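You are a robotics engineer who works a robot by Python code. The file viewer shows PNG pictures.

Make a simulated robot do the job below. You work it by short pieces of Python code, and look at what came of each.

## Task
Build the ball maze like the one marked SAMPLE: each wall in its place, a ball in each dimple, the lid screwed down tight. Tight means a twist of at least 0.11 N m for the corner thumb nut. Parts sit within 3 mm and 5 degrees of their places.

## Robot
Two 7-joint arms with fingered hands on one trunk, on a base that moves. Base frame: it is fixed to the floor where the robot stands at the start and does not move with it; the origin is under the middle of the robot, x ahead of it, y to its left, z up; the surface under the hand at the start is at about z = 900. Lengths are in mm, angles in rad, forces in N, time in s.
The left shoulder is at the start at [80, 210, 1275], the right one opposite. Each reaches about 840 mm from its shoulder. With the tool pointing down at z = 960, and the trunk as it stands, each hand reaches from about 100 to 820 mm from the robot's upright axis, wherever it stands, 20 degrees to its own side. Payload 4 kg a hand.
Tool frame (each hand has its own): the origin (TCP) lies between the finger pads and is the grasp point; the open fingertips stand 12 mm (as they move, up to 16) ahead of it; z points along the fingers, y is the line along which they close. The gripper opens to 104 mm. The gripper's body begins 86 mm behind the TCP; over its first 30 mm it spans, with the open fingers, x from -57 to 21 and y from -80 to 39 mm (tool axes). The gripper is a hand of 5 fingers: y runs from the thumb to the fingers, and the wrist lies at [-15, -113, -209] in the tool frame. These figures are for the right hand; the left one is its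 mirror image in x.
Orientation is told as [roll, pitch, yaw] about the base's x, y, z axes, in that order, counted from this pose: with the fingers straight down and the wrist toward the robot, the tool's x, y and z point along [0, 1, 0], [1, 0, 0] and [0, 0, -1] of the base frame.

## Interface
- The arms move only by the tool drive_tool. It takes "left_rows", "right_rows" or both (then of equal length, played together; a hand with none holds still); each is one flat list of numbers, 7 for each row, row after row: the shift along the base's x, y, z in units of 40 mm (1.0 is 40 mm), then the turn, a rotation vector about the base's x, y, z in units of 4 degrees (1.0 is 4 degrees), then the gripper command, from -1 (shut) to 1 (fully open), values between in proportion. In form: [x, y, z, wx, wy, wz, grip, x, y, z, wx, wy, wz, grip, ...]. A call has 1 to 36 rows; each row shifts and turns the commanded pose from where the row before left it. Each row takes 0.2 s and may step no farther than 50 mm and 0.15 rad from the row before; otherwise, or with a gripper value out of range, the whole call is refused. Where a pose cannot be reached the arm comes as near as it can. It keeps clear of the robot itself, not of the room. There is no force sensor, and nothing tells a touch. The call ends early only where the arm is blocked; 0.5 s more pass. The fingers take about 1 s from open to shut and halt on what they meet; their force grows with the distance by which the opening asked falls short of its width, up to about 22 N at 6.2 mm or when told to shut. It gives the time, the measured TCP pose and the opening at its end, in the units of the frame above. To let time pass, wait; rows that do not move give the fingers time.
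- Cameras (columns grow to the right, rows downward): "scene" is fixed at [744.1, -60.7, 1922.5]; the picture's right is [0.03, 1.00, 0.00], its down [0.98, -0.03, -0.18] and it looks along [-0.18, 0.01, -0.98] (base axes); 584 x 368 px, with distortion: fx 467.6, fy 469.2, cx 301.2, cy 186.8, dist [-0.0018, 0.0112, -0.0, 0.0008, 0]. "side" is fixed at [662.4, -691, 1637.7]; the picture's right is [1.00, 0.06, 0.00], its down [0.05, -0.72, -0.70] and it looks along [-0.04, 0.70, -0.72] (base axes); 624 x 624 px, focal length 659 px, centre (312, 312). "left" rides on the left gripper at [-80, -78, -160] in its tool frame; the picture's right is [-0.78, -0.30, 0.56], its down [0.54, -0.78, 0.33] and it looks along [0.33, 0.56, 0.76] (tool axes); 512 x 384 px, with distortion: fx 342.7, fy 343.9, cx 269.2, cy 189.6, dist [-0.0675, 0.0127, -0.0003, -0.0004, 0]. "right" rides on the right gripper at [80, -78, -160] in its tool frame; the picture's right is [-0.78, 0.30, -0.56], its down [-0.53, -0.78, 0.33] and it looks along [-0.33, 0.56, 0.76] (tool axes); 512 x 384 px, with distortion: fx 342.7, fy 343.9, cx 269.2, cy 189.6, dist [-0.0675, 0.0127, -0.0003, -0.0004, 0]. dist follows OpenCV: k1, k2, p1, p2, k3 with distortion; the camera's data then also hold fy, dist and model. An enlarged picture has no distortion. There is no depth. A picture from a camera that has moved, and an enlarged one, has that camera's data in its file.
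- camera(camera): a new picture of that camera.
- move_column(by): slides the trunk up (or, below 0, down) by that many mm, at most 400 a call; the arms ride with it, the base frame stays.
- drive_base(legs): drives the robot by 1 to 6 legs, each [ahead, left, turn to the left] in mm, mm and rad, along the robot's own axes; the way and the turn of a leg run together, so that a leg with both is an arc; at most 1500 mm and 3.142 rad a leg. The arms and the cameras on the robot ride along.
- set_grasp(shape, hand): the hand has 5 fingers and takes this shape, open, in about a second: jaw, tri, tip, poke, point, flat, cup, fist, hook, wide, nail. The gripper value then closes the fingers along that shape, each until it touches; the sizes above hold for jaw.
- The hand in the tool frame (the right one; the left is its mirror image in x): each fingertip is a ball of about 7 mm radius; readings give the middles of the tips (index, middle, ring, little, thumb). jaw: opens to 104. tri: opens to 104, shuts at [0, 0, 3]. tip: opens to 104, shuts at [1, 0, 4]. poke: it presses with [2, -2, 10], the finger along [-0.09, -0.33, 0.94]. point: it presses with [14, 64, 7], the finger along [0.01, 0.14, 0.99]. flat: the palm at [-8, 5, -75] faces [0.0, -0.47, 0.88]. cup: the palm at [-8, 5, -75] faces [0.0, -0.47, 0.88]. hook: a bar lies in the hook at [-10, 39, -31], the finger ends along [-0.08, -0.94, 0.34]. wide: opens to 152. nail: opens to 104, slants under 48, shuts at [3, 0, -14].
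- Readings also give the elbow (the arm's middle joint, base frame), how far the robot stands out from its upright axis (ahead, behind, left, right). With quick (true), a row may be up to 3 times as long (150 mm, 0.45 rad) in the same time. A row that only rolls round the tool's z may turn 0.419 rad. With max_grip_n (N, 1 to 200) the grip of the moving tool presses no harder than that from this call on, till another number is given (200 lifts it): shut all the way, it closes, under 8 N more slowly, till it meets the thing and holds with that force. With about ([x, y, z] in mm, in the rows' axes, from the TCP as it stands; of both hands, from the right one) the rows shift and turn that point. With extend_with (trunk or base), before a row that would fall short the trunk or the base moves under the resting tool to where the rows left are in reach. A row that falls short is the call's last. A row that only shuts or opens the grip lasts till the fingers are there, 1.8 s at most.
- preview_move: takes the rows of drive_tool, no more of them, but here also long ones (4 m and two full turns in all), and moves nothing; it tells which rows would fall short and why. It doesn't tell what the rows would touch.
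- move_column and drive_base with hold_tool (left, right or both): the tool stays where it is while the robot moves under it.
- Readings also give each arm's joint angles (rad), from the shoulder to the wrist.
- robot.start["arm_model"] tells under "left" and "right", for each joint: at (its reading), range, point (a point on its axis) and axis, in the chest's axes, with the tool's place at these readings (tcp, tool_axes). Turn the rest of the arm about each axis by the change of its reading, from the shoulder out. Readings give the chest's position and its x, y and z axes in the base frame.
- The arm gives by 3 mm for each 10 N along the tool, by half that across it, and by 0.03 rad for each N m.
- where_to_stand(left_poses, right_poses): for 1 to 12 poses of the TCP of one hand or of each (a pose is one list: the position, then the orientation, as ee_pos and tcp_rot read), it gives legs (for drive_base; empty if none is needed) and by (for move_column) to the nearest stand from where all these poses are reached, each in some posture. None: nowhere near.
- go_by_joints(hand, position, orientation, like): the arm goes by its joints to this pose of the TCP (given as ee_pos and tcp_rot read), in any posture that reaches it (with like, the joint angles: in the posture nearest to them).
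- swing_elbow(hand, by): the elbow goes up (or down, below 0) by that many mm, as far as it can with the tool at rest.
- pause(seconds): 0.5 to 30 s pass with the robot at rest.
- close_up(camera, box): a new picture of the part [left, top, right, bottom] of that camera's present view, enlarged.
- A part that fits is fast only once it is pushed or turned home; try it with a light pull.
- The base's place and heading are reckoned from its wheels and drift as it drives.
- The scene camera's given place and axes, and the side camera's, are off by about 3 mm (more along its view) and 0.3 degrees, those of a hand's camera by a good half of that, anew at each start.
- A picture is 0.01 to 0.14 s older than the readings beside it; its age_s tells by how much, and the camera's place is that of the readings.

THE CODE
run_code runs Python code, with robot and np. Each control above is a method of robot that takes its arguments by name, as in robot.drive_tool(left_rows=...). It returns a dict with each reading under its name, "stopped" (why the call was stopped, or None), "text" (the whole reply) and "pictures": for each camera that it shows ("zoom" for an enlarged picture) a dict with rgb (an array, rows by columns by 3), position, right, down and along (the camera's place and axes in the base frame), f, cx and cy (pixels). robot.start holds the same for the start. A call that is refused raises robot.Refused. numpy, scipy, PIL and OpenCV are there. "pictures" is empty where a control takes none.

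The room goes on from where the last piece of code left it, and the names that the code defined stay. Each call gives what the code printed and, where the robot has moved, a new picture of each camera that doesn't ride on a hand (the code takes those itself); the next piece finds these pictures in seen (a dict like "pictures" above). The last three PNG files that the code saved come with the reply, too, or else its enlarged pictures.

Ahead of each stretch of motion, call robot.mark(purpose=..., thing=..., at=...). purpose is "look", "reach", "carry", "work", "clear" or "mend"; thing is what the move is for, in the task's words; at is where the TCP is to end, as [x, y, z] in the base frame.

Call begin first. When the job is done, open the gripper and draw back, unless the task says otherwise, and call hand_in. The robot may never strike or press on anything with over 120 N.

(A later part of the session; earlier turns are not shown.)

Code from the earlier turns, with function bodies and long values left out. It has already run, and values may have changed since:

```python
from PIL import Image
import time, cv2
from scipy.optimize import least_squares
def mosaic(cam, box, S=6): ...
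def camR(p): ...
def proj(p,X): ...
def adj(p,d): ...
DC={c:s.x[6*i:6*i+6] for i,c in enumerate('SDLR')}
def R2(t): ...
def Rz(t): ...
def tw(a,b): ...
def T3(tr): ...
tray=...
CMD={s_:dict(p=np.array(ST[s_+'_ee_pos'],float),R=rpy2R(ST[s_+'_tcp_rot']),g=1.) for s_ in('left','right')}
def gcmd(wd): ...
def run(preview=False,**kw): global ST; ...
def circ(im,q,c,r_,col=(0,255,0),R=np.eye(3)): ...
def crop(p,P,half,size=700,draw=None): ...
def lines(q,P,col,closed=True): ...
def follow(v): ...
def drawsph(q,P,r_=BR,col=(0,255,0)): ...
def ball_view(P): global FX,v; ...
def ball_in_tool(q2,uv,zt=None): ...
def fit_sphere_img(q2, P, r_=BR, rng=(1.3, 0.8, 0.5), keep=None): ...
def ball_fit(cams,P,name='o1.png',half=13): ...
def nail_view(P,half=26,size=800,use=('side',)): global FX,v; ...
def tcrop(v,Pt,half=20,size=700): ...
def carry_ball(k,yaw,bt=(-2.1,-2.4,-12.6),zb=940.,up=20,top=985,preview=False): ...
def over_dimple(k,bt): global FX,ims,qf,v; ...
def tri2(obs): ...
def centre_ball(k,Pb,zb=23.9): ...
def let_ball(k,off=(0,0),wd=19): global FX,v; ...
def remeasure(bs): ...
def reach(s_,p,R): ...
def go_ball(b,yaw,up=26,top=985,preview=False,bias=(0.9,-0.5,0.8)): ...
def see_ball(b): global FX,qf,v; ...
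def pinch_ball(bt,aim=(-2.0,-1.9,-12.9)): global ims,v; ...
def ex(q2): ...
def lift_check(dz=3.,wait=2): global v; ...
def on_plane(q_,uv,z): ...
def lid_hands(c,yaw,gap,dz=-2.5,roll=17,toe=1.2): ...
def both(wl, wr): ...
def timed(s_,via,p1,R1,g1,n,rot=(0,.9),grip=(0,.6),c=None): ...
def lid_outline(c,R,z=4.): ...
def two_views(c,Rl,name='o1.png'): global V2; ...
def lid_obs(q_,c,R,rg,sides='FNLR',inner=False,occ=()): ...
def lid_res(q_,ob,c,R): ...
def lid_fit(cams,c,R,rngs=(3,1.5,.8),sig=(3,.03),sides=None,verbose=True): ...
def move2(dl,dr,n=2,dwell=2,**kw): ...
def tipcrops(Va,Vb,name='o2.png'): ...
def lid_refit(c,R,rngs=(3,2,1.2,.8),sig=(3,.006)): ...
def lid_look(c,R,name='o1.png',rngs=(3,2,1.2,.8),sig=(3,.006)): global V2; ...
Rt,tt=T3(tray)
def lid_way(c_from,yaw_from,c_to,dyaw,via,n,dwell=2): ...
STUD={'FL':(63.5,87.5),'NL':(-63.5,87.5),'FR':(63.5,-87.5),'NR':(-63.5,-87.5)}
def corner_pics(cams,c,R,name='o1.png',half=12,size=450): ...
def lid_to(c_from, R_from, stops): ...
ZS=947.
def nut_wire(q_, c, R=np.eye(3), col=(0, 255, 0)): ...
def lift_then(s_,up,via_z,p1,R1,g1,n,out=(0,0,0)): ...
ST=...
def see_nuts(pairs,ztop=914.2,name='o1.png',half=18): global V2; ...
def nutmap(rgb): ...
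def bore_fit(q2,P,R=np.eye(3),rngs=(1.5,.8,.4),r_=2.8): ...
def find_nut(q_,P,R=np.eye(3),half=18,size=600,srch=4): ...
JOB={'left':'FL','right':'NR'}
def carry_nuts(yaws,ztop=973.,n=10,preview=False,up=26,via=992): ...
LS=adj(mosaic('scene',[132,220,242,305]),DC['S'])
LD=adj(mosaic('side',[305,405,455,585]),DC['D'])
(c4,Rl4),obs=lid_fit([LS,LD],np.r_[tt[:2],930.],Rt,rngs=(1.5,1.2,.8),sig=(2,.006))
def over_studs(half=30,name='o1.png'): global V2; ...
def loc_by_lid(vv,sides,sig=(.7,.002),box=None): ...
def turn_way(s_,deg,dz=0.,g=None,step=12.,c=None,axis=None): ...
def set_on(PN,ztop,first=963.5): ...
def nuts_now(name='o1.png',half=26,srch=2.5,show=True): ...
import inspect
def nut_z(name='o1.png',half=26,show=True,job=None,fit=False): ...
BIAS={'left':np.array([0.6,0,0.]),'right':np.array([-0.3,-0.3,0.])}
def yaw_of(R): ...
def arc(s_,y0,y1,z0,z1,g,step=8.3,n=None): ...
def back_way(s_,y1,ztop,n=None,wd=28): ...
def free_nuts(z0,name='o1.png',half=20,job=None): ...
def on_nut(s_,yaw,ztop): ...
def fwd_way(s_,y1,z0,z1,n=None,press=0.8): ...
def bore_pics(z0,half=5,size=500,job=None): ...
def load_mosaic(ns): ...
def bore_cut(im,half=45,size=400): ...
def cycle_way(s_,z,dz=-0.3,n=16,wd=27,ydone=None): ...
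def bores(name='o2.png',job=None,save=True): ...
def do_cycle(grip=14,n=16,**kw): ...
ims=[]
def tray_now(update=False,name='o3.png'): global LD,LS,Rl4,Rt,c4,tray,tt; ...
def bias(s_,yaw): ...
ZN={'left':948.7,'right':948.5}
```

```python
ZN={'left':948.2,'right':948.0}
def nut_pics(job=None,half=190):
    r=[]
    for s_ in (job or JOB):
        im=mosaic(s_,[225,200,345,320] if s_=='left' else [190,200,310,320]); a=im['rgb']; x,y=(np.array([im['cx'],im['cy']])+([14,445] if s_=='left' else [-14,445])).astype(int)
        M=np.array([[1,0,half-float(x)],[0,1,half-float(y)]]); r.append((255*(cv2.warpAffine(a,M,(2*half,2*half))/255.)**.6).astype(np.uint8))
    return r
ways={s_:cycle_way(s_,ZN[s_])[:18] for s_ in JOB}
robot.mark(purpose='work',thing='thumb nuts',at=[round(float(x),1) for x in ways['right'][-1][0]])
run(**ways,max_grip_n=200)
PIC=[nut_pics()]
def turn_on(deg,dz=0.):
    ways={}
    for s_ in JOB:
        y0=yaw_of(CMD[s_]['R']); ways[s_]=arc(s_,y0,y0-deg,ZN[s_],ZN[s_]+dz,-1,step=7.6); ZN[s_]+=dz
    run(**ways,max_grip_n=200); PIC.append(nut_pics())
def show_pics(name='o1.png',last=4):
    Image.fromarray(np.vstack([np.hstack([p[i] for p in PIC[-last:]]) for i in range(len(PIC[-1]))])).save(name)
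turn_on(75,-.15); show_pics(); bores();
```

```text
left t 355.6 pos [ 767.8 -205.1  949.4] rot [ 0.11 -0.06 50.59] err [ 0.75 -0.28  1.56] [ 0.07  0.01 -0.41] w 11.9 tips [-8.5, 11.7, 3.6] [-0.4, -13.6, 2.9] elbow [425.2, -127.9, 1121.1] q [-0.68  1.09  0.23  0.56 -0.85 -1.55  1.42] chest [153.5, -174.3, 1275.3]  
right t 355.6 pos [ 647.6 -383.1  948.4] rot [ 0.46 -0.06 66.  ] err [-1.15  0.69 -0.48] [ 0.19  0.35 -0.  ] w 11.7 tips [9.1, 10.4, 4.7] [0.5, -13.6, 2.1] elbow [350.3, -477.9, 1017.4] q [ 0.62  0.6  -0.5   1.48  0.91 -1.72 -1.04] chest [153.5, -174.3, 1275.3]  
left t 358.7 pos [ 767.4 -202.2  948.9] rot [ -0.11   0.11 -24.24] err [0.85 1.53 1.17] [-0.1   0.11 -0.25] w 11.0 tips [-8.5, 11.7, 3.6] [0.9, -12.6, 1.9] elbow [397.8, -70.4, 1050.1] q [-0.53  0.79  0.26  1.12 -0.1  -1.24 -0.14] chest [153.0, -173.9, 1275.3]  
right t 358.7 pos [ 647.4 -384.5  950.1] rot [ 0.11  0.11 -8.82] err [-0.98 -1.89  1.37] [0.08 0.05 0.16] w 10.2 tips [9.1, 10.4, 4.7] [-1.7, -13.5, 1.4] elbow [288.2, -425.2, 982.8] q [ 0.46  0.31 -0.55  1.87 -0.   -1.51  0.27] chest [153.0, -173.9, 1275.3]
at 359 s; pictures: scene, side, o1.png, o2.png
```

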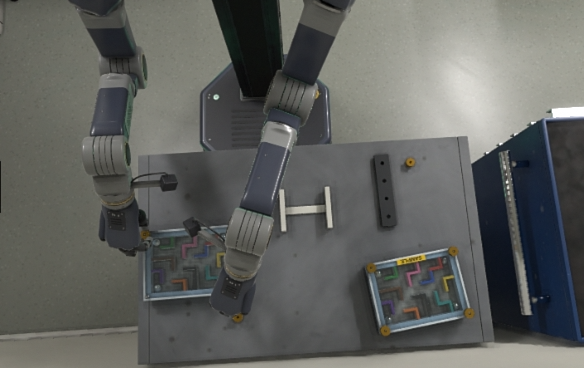

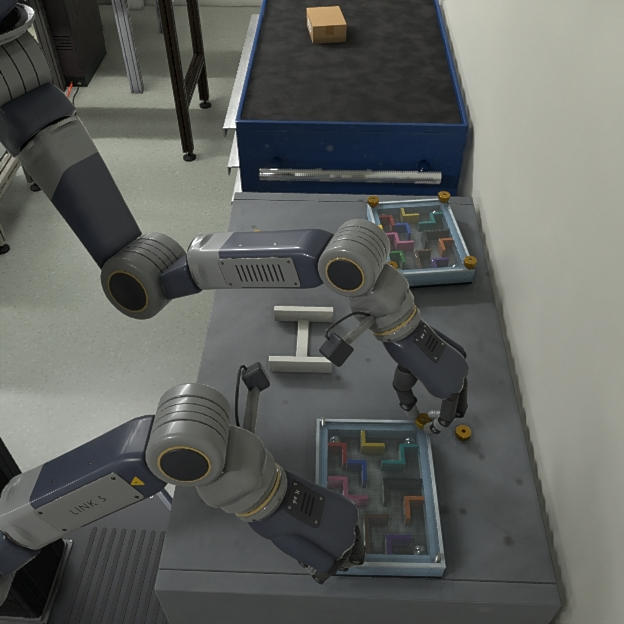

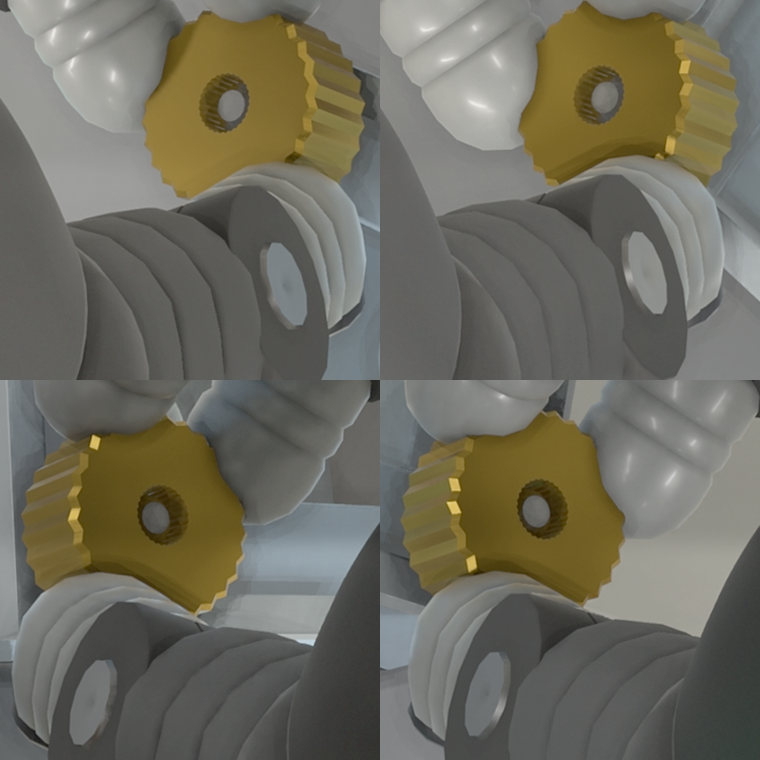

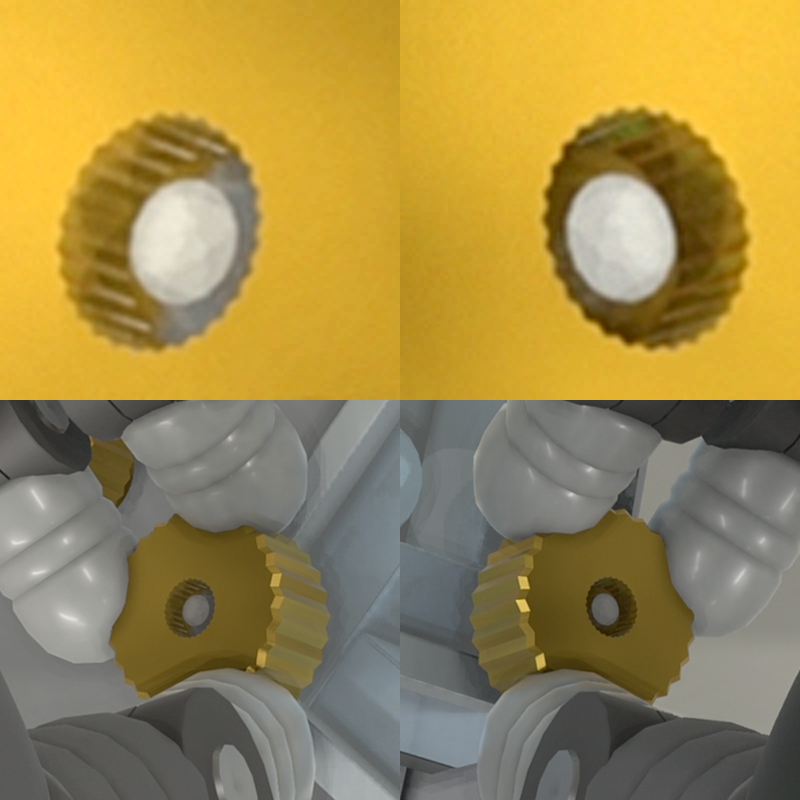

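```python
def knurl(s_):
    im=mosaic(s_,[225,200,345,320] if s_=='left' else [190,200,310,320]); a=cv2.GaussianBlur(im['rgb'].astype(np.float32),(0,0),1); ratio=(a[...,0]+4)/(a[...,2]+4)
    c=bore_cut(im['rgb'])+([-14,-4] if s_=='left' else [14,-4]); yy,xx=np.mgrid[:a.shape[0],:a.shape[1]]
    m=((ratio<1.45)&(np.hypot(xx-c[0],yy-c[1])<42)).astype(np.uint8); g=a.mean(2); m&=(g>0.72*np.percentile(g[m>0],90)).astype(np.uint8)
    m=cv2.morphologyEx(m,cv2.MORPH_OPEN,cv2.getStructuringElement(cv2.MORPH_ELLIPSE,(15,15))); n,lab,st,ce=cv2.connectedComponentsWithStats(m); u=ce[1+st[1:,4].argmax()]
    z=ST[s_+'_ee_pos'][2]-.5; P=on_plane(im,u,z-1.0); P[2]=z
    ang=np.radians(np.arange(0,360,.5)); rr=np.arange(8.,11.5,.05); pts=P+np.stack([rr[:,None]*np.cos(ang),rr[:,None]*np.sin(ang),0*rr[:,None]*ang],-1); U=proj(im,pts.reshape(-1,3)).reshape(len(rr),len(ang),2).astype(np.float32)
    pol=cv2.remap(im['rgb'],U[...,0],U[...,1],cv2.INTER_CUBIC); lr=cv2.remap(np.log(ratio).astype(np.float32),U[...,0],U[...,1],cv2.INTER_LINEAR)
    lo,hi=np.percentile(lr[-3:],20),np.percentile(lr[:3],70); rad=8+np.clip((lr-lo)/(hi-lo)*2-.5,0,1).sum(0)*.05
    from scipy.ndimage import uniform_filter1d as uf
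    sm=uf(rad,30,mode='wrap'); ok=(sm>9.2)&(sm<10.3); ok=uf(ok.astype(float),16,mode='wrap')>.99
    zc=((rad-sm)*np.exp(24j*ang))[ok].sum(); ph=np.degrees(np.angle(zc))/24%15
    return ph,abs(zc)/max(ok.sum(),1)*2,ok.sum()/2,pol
KN=[]
def knurls(job=None):
    r={}; ims=[]
    for s_ in (job or JOB):
        ph,amp,arcl,pol=knurl(s_); yw=np.degrees(ST[s_+'_tcp_rot'][2]); r[s_]=(ph,yw,pol); print(s_,'knurl at %.1f deg (mod 15; amp %.2f over %d deg), hand yaw %.1f, knurl in hand %.1f'%(ph,amp,arcl,yw,(ph-yw)%15))
    KN.append(r)
def show_kn(last=4,name='o3.png'):
    Image.fromarray(cv2.resize((255*(np.vstack([k[s_][2] for s_ in KN[-1] for k in KN[-last:] if s_ in k])/255.)**.6).astype(np.uint8),None,fx=2,fy=1.5)).save(name)
knurls(); show_kn()
```

```text
left knurl at 9.2 deg (mod 15; amp 0.14 over 80 deg), hand yaw -24.2, knurl in hand 3.4
right knurl at 5.1 deg (mod 15; amp 0.19 over 72 deg), hand yaw -8.8, knurl in hand 13.9
at 359 s; pictures: o3.png
```

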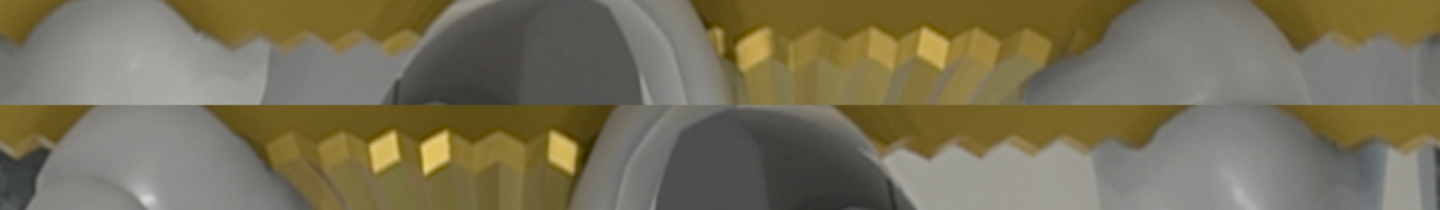

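```python
PER=360/28
src=inspect.getsource(knurl).replace('24j','28j').replace('/24%15','/28%PER').replace('uf(rad,30','uf(rad,26'); exec(src)
def knurls(job=None):
    r={}
    for s_ in (job or JOB):
        ph,amp,arcl,pol=knurl(s_); yw=np.degrees(ST[s_+'_tcp_rot'][2]); r[s_]=(ph,yw,pol); print(s_,'knurl at %.1f deg (mod 12.86; amp %.2f over %d deg), hand yaw %.1f, knurl in hand %.1f'%(ph,amp,arcl,yw,(ph-yw)%PER))
    KN.append(r)
KN=[]; knurls()
def turn_on(deg,dz=0.):
    ways={}
    for s_ in JOB:
        y0=yaw_of(CMD[s_]['R']); ways[s_]=arc(s_,y0,y0-deg,ZN[s_],ZN[s_]+dz,-1,step=7.6); ZN[s_]+=dz
    run(**ways,max_grip_n=200); knurls()
turn_on(19.3); show_kn(); bores();
```

```text
left knurl at 6.2 deg (mod 12.86; amp 0.11 over 84 deg), hand yaw -24.2, knurl in hand 4.7
right knurl at 1.6 deg (mod 12.86; amp 0.13 over 79 deg), hand yaw -8.8, knurl in hand 10.5
left t 360.3 pos [ 769.6 -202.1  949.4] rot [ -0.23   0.34 -43.2 ] err [2.86 1.4  1.58] [0.02 0.37 0.08] w 10.6 tips [-9.8, 13.3, 4.2] [0.1, -12.3, 2.9] elbow [417.2, -55.4, 1060.2] q [-0.44  0.84  0.26  1.03  0.13 -1.29 -0.54] chest [152.2, -172.5, 1274.1]  
right t 360.3 pos [ 647.4 -385.   950.1] rot [  0.11   0.17 -28.36] err [-1.15 -2.69  1.37] [ 0.14  0.06 -0.08] w 10.2 tips [10.5, 11.0, 3.1] [-1.0, -13.3, 3.3] elbow [304.2, -418.7, 985.3] q [ 0.33  0.34 -0.56  1.84 -0.24 -1.63  0.66] chest [152.2, -172.5, 1274.1]  
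left knurl at 3.4 deg (mod 12.86; amp 0.11 over 87 deg), hand yaw -43.2, knurl in hand 8.0
right knurl at 5.9 deg (mod 12.86; amp 0.14 over 71 deg), hand yaw -28.4, knurl in hand 8.5
at 360 s; pictures: scene, side, o3.png, o2.png
```

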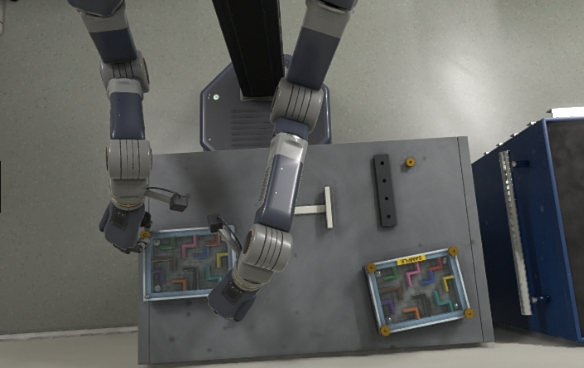

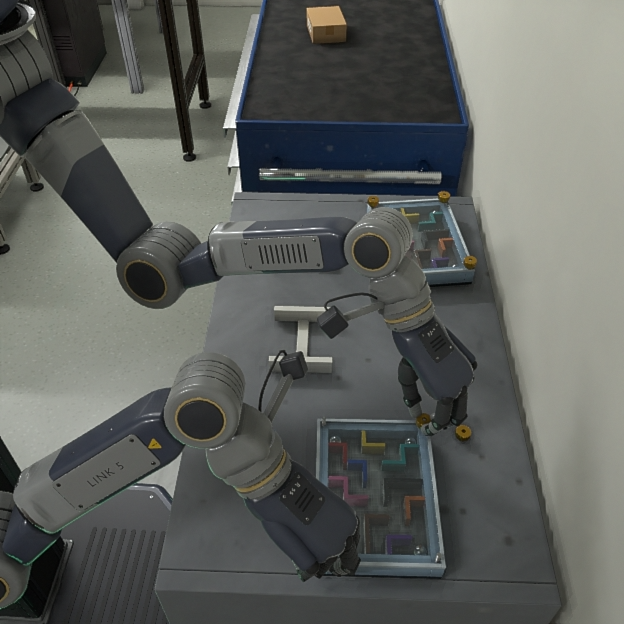

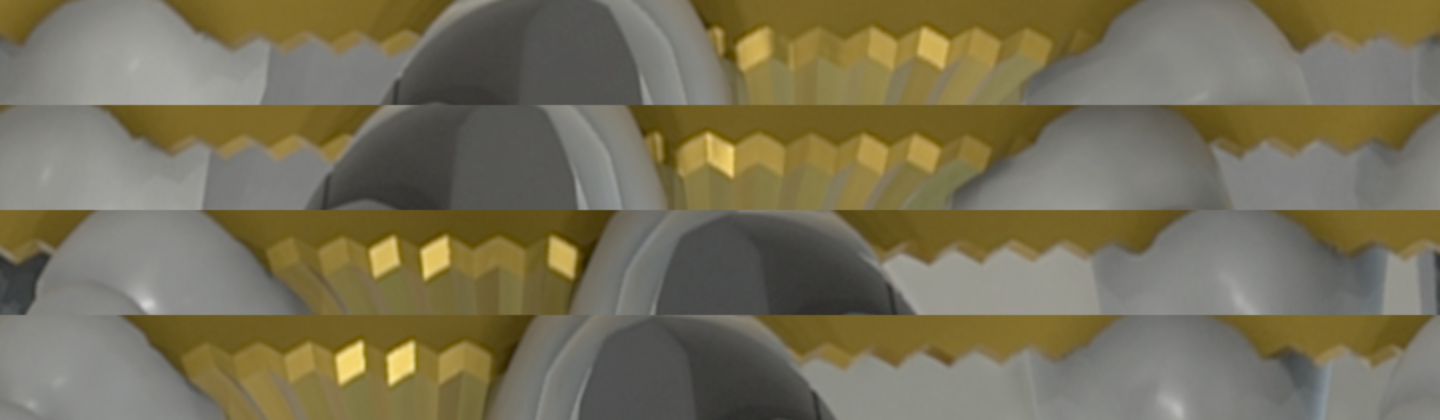

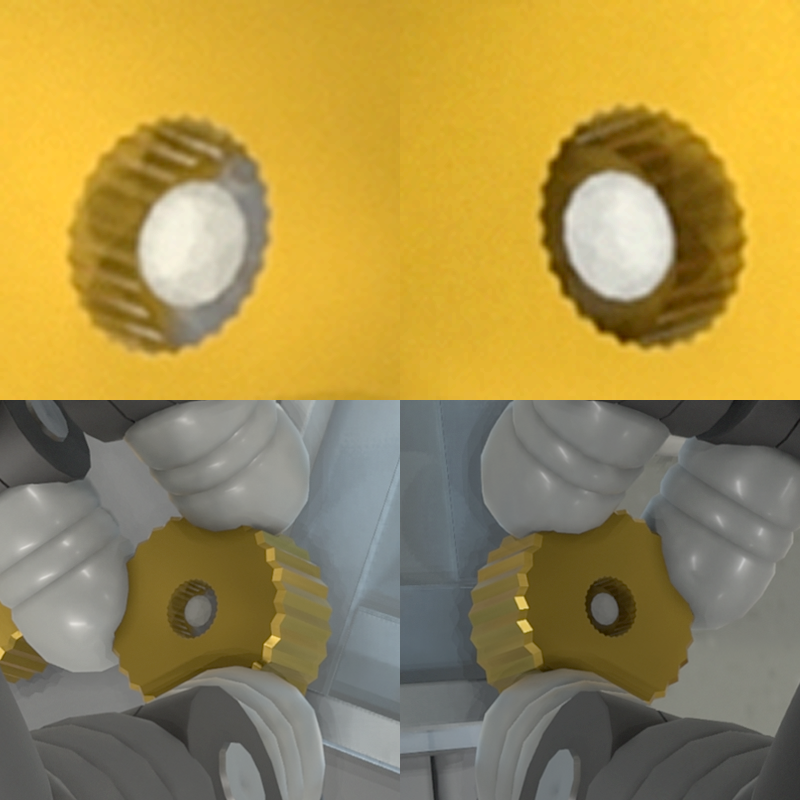

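```python
turn_on(19.3); show_kn(); bores();
```

```text
left t 361.4 pos [ 769.1 -202.3  948.4] rot [ -0.4    0.11 -62.91] err [2.07 1.04 0.49] [-0.13  0.37 -0.34] w 10.5 tips [-9.0, 11.9, 4.4] [0.1, -12.3, 2.9] elbow [441.7, -49.8, 1078.5] q [-0.36  0.93  0.24  0.86  0.32 -1.38 -0.92] chest [152.8, -172.2, 1274.8]  
right t 361.4 pos [ 647.1 -384.6  950. ] rot [  0.06   0.06 -47.73] err [-1.71 -2.51  1.27] [ 0.03 -0.04 -0.16] w 10.2 tips [10.5, 11.0, 3.1] [-2.3, -12.7, 1.8] elbow [328.7, -410.8, 992.8] q [ 0.21  0.41 -0.54  1.75 -0.39 -1.8   1.01] chest [152.8, -172.2, 1274.8]  
left knurl at 8.8 deg (mod 12.86; amp 0.11 over 85 deg), hand yaw -62.9, knurl in hand 7.4
right knurl at 3.9 deg (mod 12.86; amp 0.12 over 80 deg), hand yaw -47.7, knurl in hand 0.2
at 361 s; pictures: scene, side, o3.png, o2.png
```

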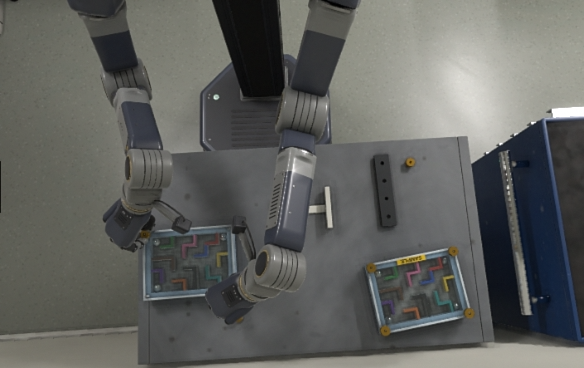

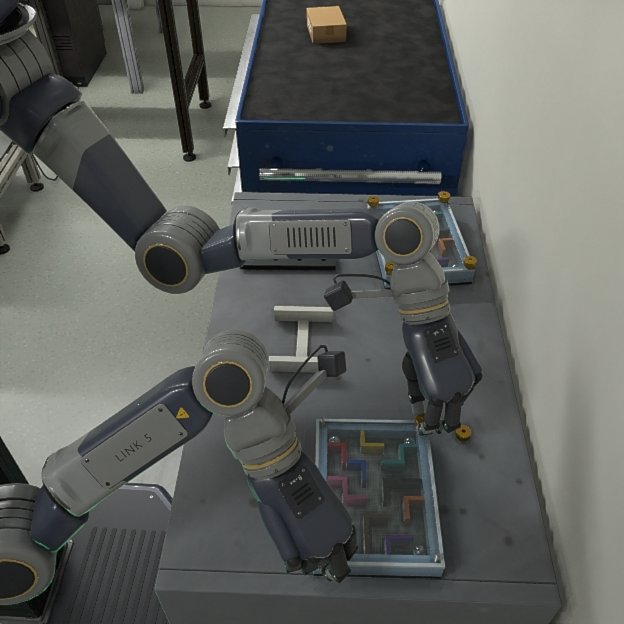

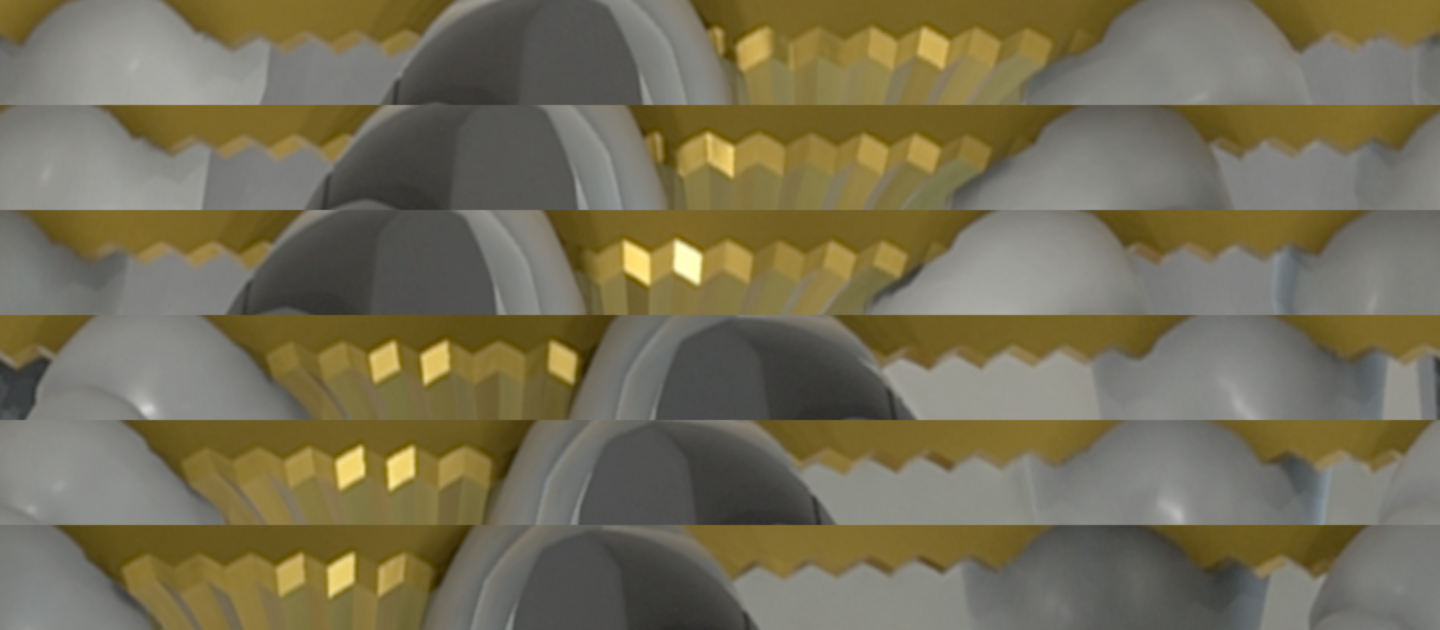

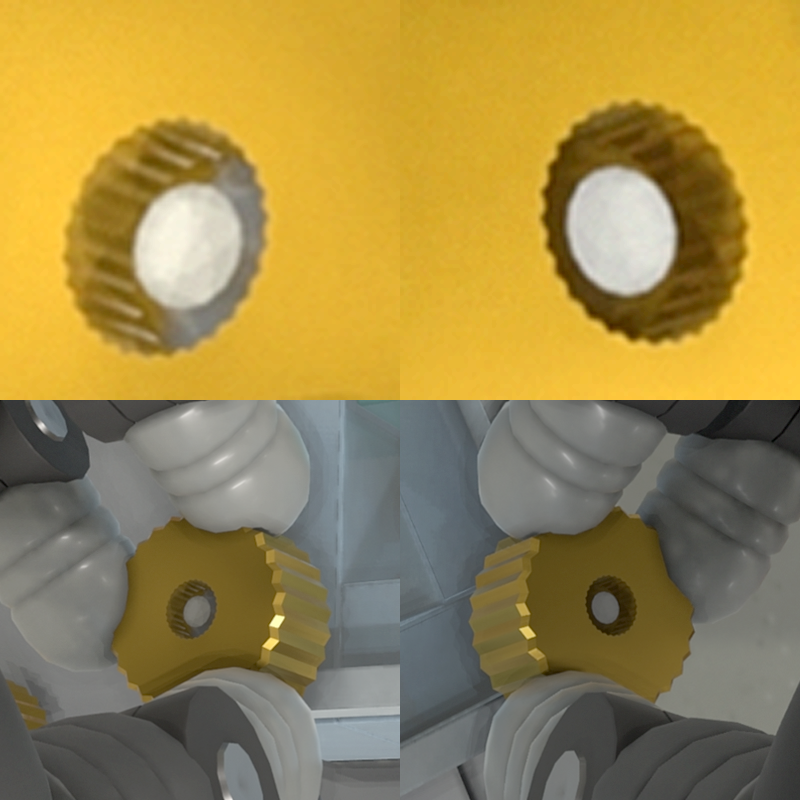

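```python
turn_on(22.4); show_kn(3); bores(); free_nuts(ZN)
```

```text
left t 363.1 pos [ 768.4 -203.4  948.6] rot [ -0.11   0.4  -85.37] err [ 0.97 -0.17  0.61] [ 0.34  0.11 -0.41] w 10.3 tips [-8.0, 11.9, 4.6] [1.9, -12.3, 1.6] elbow [478.6, -39.4, 1121.5] q [-0.29  1.11  0.21  0.54  0.43 -1.46 -1.32] chest [152.6, -172.5, 1274.8]  
right t 363.1 pos [ 648.9 -383.1  947.5] rot [ -0.29   0.11 -69.96] err [-0.28 -1.15 -1.23] [-0.04  0.27  0.01] w 11.1 tips [9.2, 12.1, 4.0] [0.1, -12.9, 1.9] elbow [360.6, -400.8, 1006.2] q [ 0.07  0.53 -0.48  1.58 -0.46 -2.01  1.36] chest [152.6, -172.5, 1274.8]  
left knurl at 9.7 deg (mod 12.86; amp 0.10 over 76 deg), hand yaw -85.4, knurl in hand 5.1
right knurl at 10.9 deg (mod 12.86; amp 0.12 over 83 deg), hand yaw -70.0, knurl in hand 3.8
left d [-0.11  0.89  0.38] [-0.05 -0.07 -0.21] {'F': 37, 'N': 13, 'L': 42, 'R': 1} of 97
true minus command [1.36 0.28 2.06] [ 0.24 -0.   -0.55]
  nut (assumed) in tool [0.36 0.9  1.06]
right d [-0.72 -0.05  1.45] [-0.   -0.05 -0.15] {'F': 18, 'N': 19, 'R': 31} of 69
true minus command [-0.61 -0.6   0.35] [-0.01  0.16 -0.14]
  nut (assumed) in tool [-0.12  0.82  0.35]
at 363 s; pictures: scene, side, o3.png, o2.png, o1.png
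```

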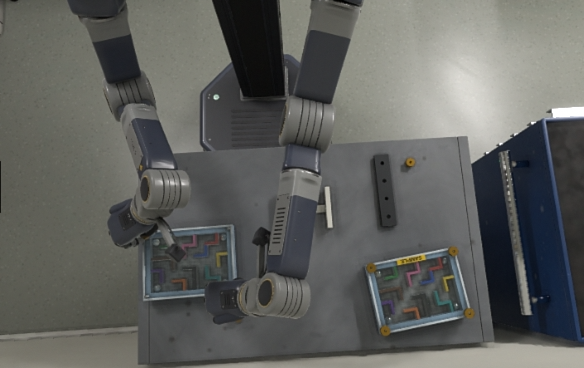

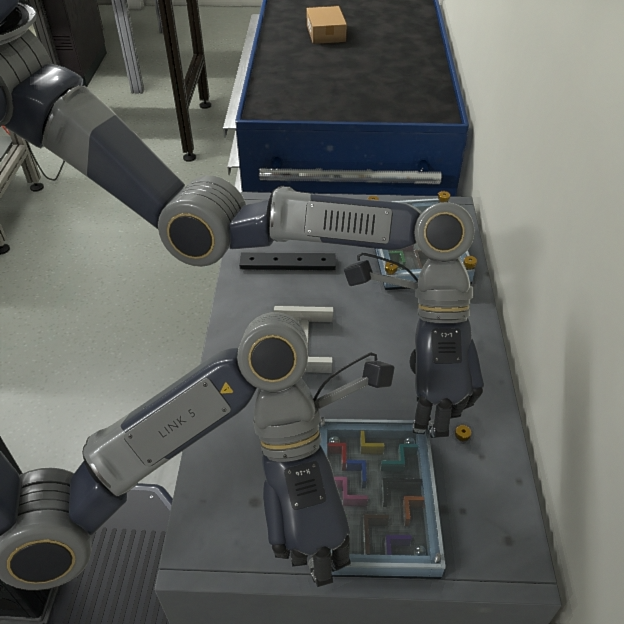

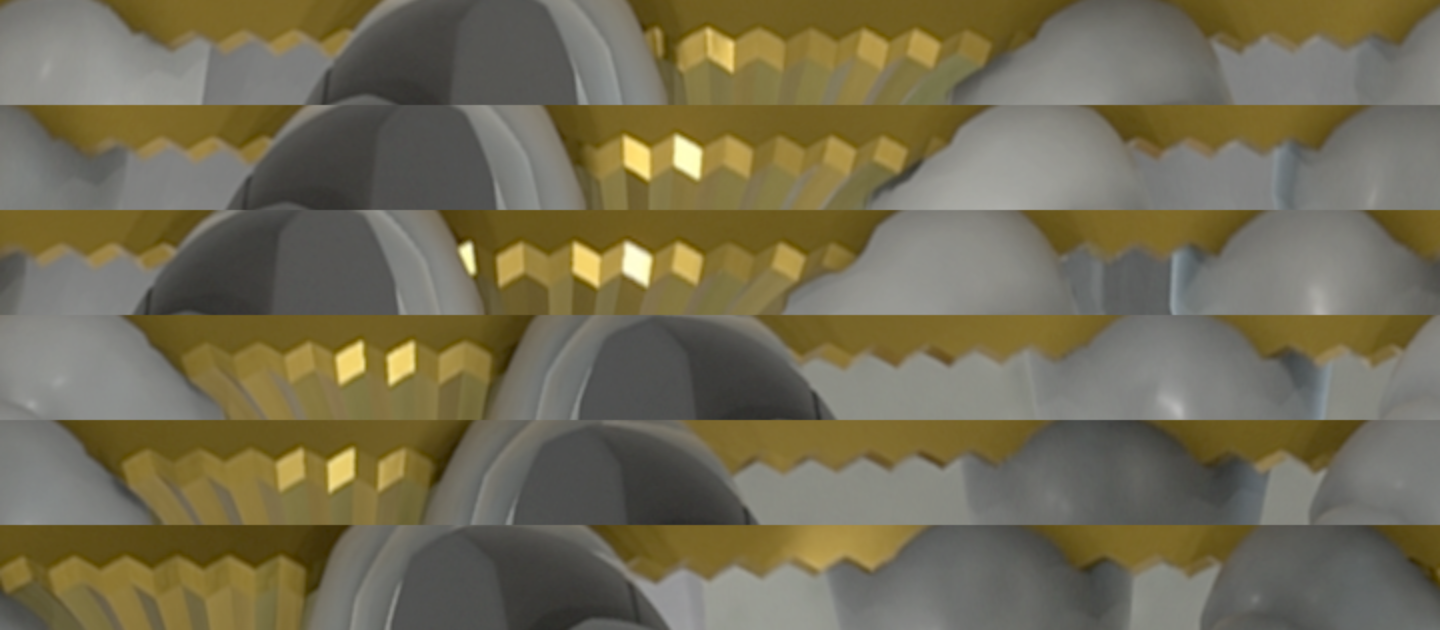

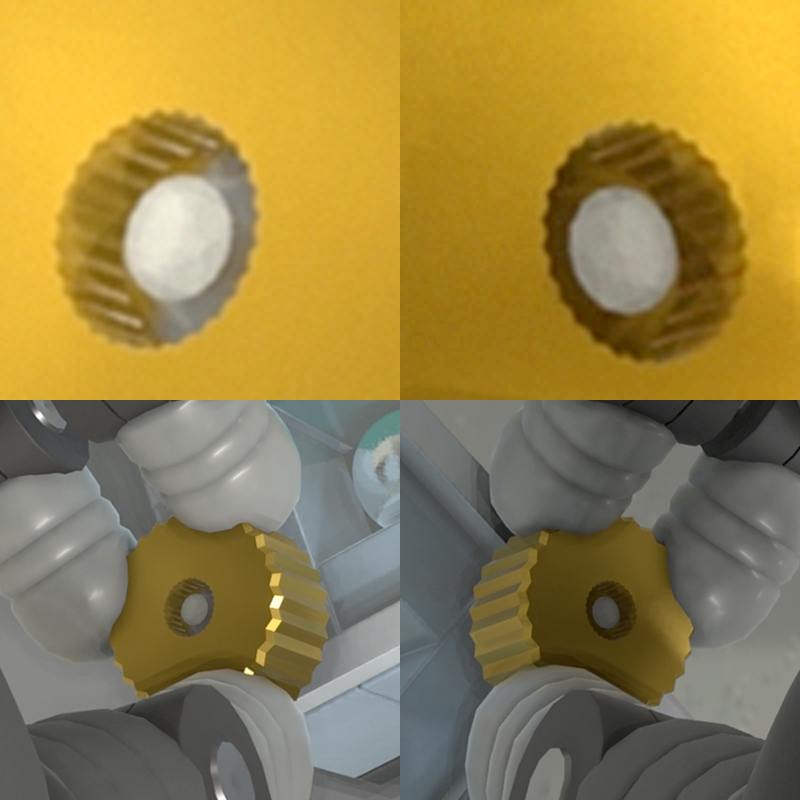

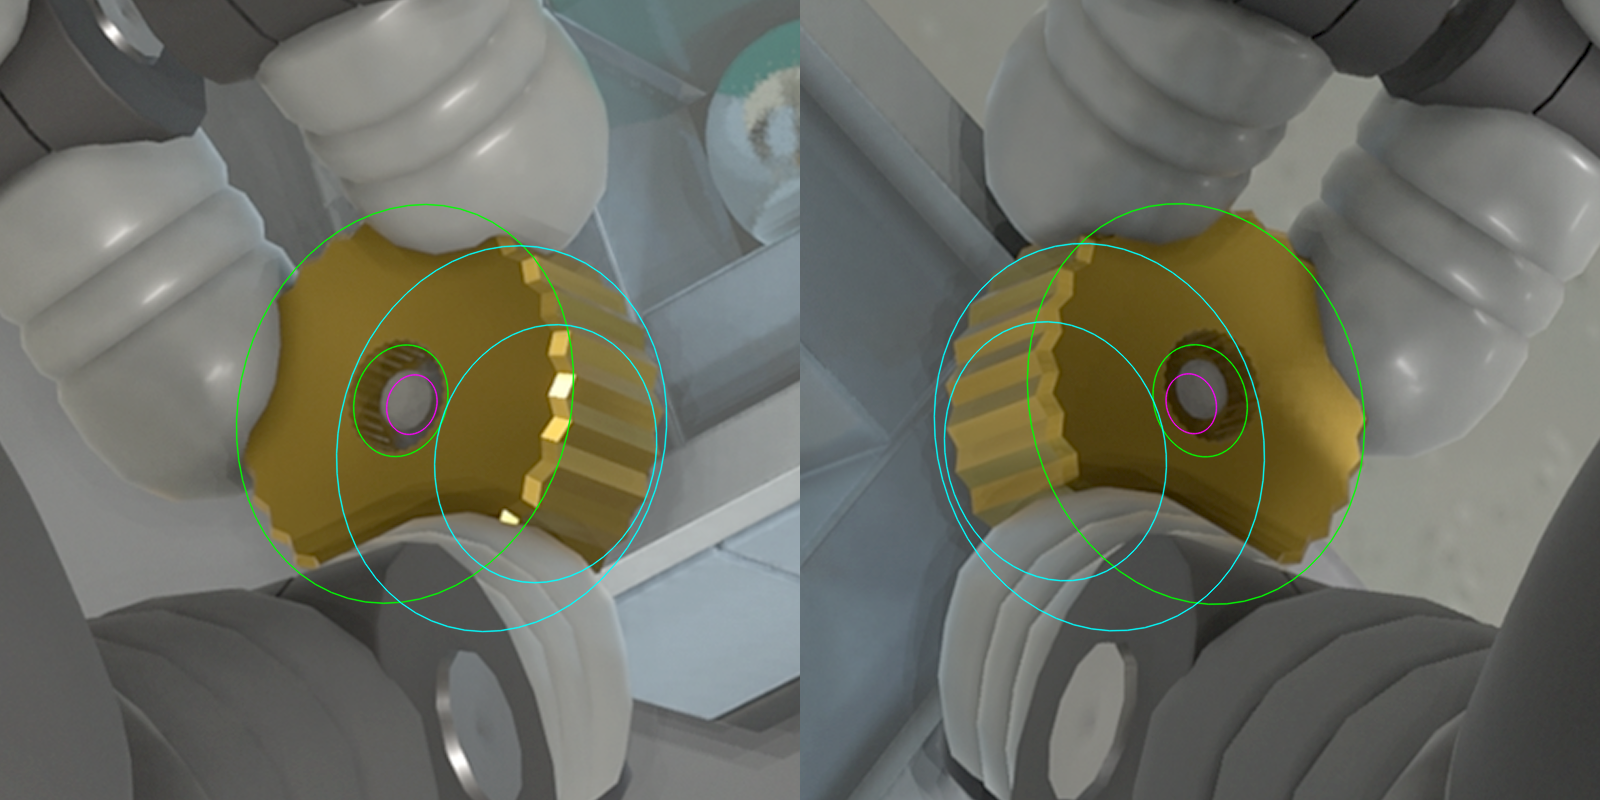

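```python
def circ_fit(im,a,P,r_,rngs):
    M=camR(im); P=np.array(P,float); ppm=im['f']/((P-im['position'])@M[2]); an=np.linspace(0,2*np.pi,96,endpoint=False)
    for rg in rngs:
        U=proj(im,P+r_*np.c_[np.cos(an),np.sin(an),0*an]); T=np.roll(U,-1,0)-np.roll(U,1,0); N=np.c_[T[:,1],-T[:,0]]; N/=np.linalg.norm(N,axis=1)[:,None]; N*=np.sign(((U-U.mean(0))*N).sum(1))[:,None]
        ts=np.arange(-rg*ppm,rg*ppm,.1); pts=(U[:,None]+ts[None,:,None]*N[:,None]).astype(np.float32); pr=cv2.remap(a,pts[...,0],pts[...,1],cv2.INTER_CUBIC); g=np.linalg.norm(pr[:,10:]-pr[:,:-10],axis=2); j=g.argmax(1); b=ts[j+5]/ppm
        s=least_squares(lambda x:(N@x[:2]+x[2]-b)/.05,np.zeros(3),loss='cauchy'); P=P+s.x[:2]@M[:2]
    return P,s.x[2]
def depth(s_,im=None):
    im=im or mosaic(s_,[225,200,345,320] if s_=='left' else [190,200,310,320]); a=cv2.GaussianBlur(im['rgb'].astype(np.float32),(0,0),.7); ratio=(a[...,0]+4)/(a[...,2]+4)
    c=bore_cut(im['rgb'])+([-14,-4] if s_=='left' else [14,-4]); yy,xx=np.mgrid[:a.shape[0],:a.shape[1]]
    m=((ratio<1.45)&(np.hypot(xx-c[0],yy-c[1])<42)).astype(np.uint8); g=a.mean(2); m&=(g>0.72*np.percentile(g[m>0],90)).astype(np.uint8)
    m=cv2.morphologyEx(m,cv2.MORPH_OPEN,cv2.getStructuringElement(cv2.MORPH_ELLIPSE,(15,15))); n,lab,st,ce=cv2.connectedComponentsWithStats(m); u=ce[1+st[1:,4].argmax()]
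    z=ST[s_+'_ee_pos'][2]-.5; Pt,d1=circ_fit(im,a,on_plane(im,u,z-1),1.5,(.45,.25)); Pb,d2=circ_fit(im,a,Pt+[0,0,.9],2.8,(.55,.3))
    ut,ub=proj(im,Pt)[0],proj(im,Pb)[0]; e=proj(im,Pb-[0,0,1])[0]-ub; d=(ut-ub)@e/(e@e); side=np.cross(e,ut-ub)/np.linalg.norm(e)/10.8
    print(s_,'tip depth %.3f (aside %.2f; dr %.2f %.2f)'%(d,side,d1,d2)); return d
for s_ in JOB: depth(s_)
ZN={'left':947.9,'right':947.9}
ways={s_:cycle_way(s_,ZN[s_])[:18] for s_ in JOB}
robot.mark(purpose='work',thing='thumb nuts',at=[round(float(x),1) for x in ways['right'][-1][0]])
run(**ways,max_grip_n=200); knurls()
for s_ in JOB: depth(s_)
turn_on(45); show_kn(2); bores()
for s_ in JOB: depth(s_)
```

```text
left tip depth 0.973 (aside 0.00; dr 0.01 0.04)
right tip depth 0.978 (aside -0.02; dr 0.01 0.01)
left t 369.3 pos [ 767.9 -206.4  951.4] rot [ 0.11  0.   50.71] err [ 0.85 -1.58  3.86] [ 0.03  0.05 -0.3 ] w 12.9 tips [-9.7, 12.8, 4.2] [-0.2, -11.8, 2.4] elbow [426.7, -127.7, 1122.7] q [-0.68  1.1   0.24  0.56 -0.86 -1.55  1.42] chest [152.2, -173.6, 1274.8]  
right t 369.3 pos [ 647.4 -386.   948.3] rot [ 0.06  0.17 66.12] err [-1.35 -2.21 -0.48] [-0.18  0.08  0.11] w 11.2 tips [8.4, 12.5, 4.0] [1.3, -12.3, 2.7] elbow [347.9, -484.4, 1017.3] q [ 0.64  0.6  -0.52  1.48  0.92 -1.71 -1.04] chest [152.2, -173.6, 1274.8]  
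left knurl at 11.6 deg (mod 12.86; amp 0.19 over 13 deg), hand yaw 50.7, knurl in hand 12.3
right knurl at 10.8 deg (mod 12.86; amp 0.10 over 67 deg), hand yaw 66.1, knurl in hand 9.0
left tip depth 0.965 (aside 0.00; dr -0.02 -0.03)
right tip depth 0.969 (aside -0.00; dr 0.01 0.03)
left t 371.0 pos [ 767.6 -204.   956. ] rot [-0.11 -0.17  5.56] err [1.05 0.22 8.46] [-0.14 -0.22 -0.46] w 10.7 tips [-8.2, 8.2, 3.1] [-2.0, -6.7, 1.3] elbow [388.7, -94.5, 1057.2] q [-0.65  0.83  0.26  1.07 -0.51 -1.29  0.5 ] chest [149.9, -174.1, 1276.1]  
right t 371.0 pos [ 647.2 -383.7  949.3] rot [ 0.52 -0.17 21.26] err [-1.13 -0.57  0.52] [ 0.5  -0.02  0.24] w 11.5 tips [8.4, 12.5, 4.0] [-0.9, -11.8, 2.4] elbow [296.5, -438.9, 987.2] q [ 0.59  0.36 -0.5   1.8   0.43 -1.5  -0.33] chest [149.9, -174.1, 1276.1]  
left knurl at 2.7 deg (mod 12.86; amp 0.15 over 61 deg), hand yaw 5.6, knurl in hand 10.0
right knurl at 7.9 deg (mod 12.86; amp 0.13 over 40 deg), hand yaw 21.3, knurl in hand 12.4
left tip depth 1.381 (aside 0.38; dr 0.00 -0.01)
right tip depth 0.884 (aside -0.01; dr 0.00 0.01)
at 371 s; pictures: scene, side, o3.png, o2.png
```

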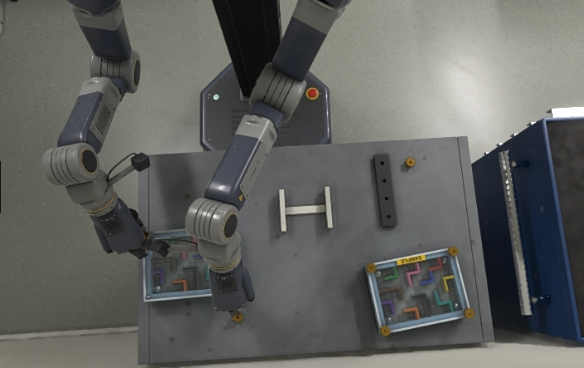

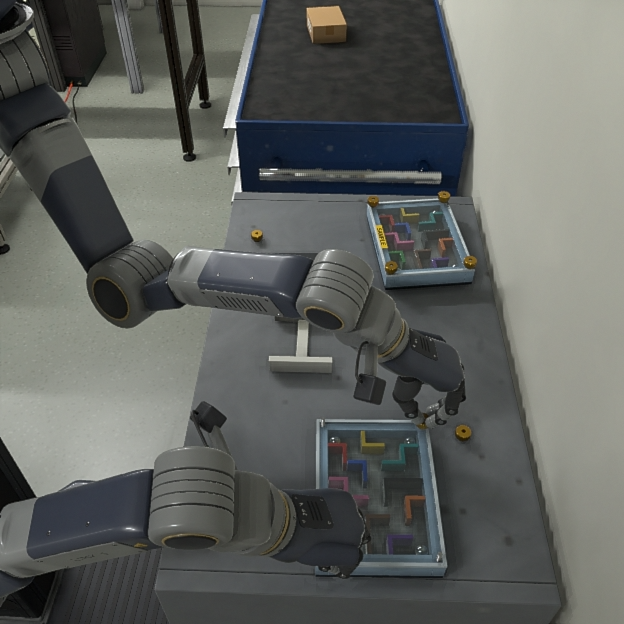

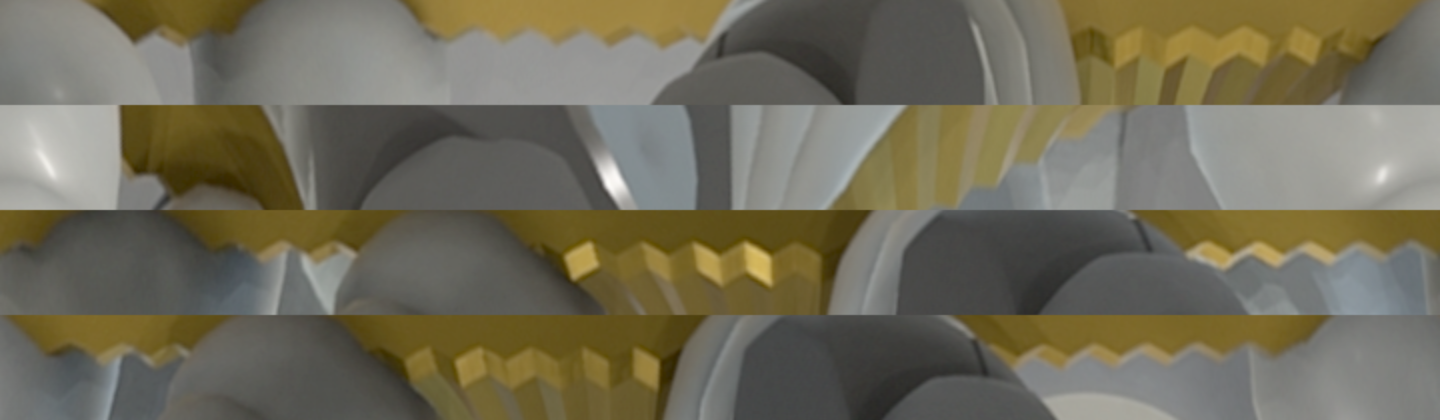

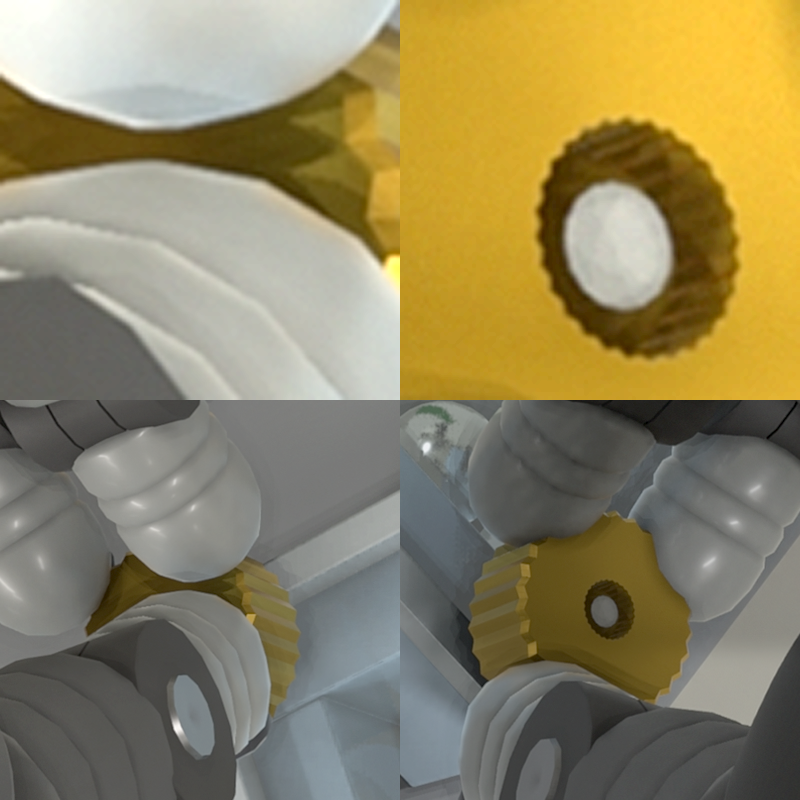

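```python
AIM={'left':np.array([0.2,1.0,-1.2]),'right':np.array([-0.2,1.0,-1.2])}
def bias(s_,yaw):
    if s_=='left' and JOB[s_]=='FL':
        t=np.clip((yaw+80)/65,0,1); return np.array([1.4,0.4,1.6])*(1-t)+np.array([1.6,0.1,1.8])*t
    return BIAS[s_]
c=CMD['left']; y0=yaw_of(c['R']); p1,R1=on_nut('left',y0,947.9); up=np.r_[c['p'][:2],955.]
robot.mark(purpose='mend',thing='thumb nut',at=[round(float(x),1) for x in p1])
run(left=[(up,c['R'],-1,2),(up,c['R'],gcmd(28),1),(p1,R1,gcmd(28),3),(p1,R1,gcmd(28),1)])
free_nuts(ZN); print(ST['left_fingertips']); knurls({'left':'FL'}); depth('left')
```

```text
left t 373.7 pos [ 767.7 -203.6  948.5] rot [0.06 0.17 5.56] err [1.05 0.62 2.66] [-0.01  0.14 -0.46] w 25.7 tips [-8.6, 20.7, 3.6] [0.0, -21.8, 2.8] elbow [389.6, -88.3, 1056.0] q [-0.65  0.82  0.26  1.06 -0.51 -1.28  0.5 ] chest [152.0, -174.1, 1275.6]  
left d [ 1.39 -1.19 -0.04] [ 0.06 -0.01 -1.28] {'F': 43, 'L': 15} of 60
true minus command [ 2.72 -0.6   2.65] [-0.    0.13 -1.73]
  nut (assumed) in tool [ 1.01 -0.08 -0.35]
right d [-2.29 -0.03  0.46] [ 0.43 -0.08 -0.07] {'F': 26, 'N': 17, 'R': 2} of 67
true minus command [-1.94 -1.21  0.1 ] [ 0.8  -0.1   0.22]
  nut (assumed) in tool [0.06 2.55 0.12]
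[[-8.6, 20.7, 3.6], [8.6, 21.3, 2.6], [25.4, -7.1, -56.3], [35.9, -8.4, -62.4], [0.0, -21.8, 2.8]]
left knurl at 1.0 deg (mod 12.86; amp 0.03 over 158 deg), hand yaw 5.6, knurl in hand 8.3
left tip depth 0.889 (aside -0.01; dr 0.00 0.02)
at 374 s; pictures: scene, side, o1.png
```

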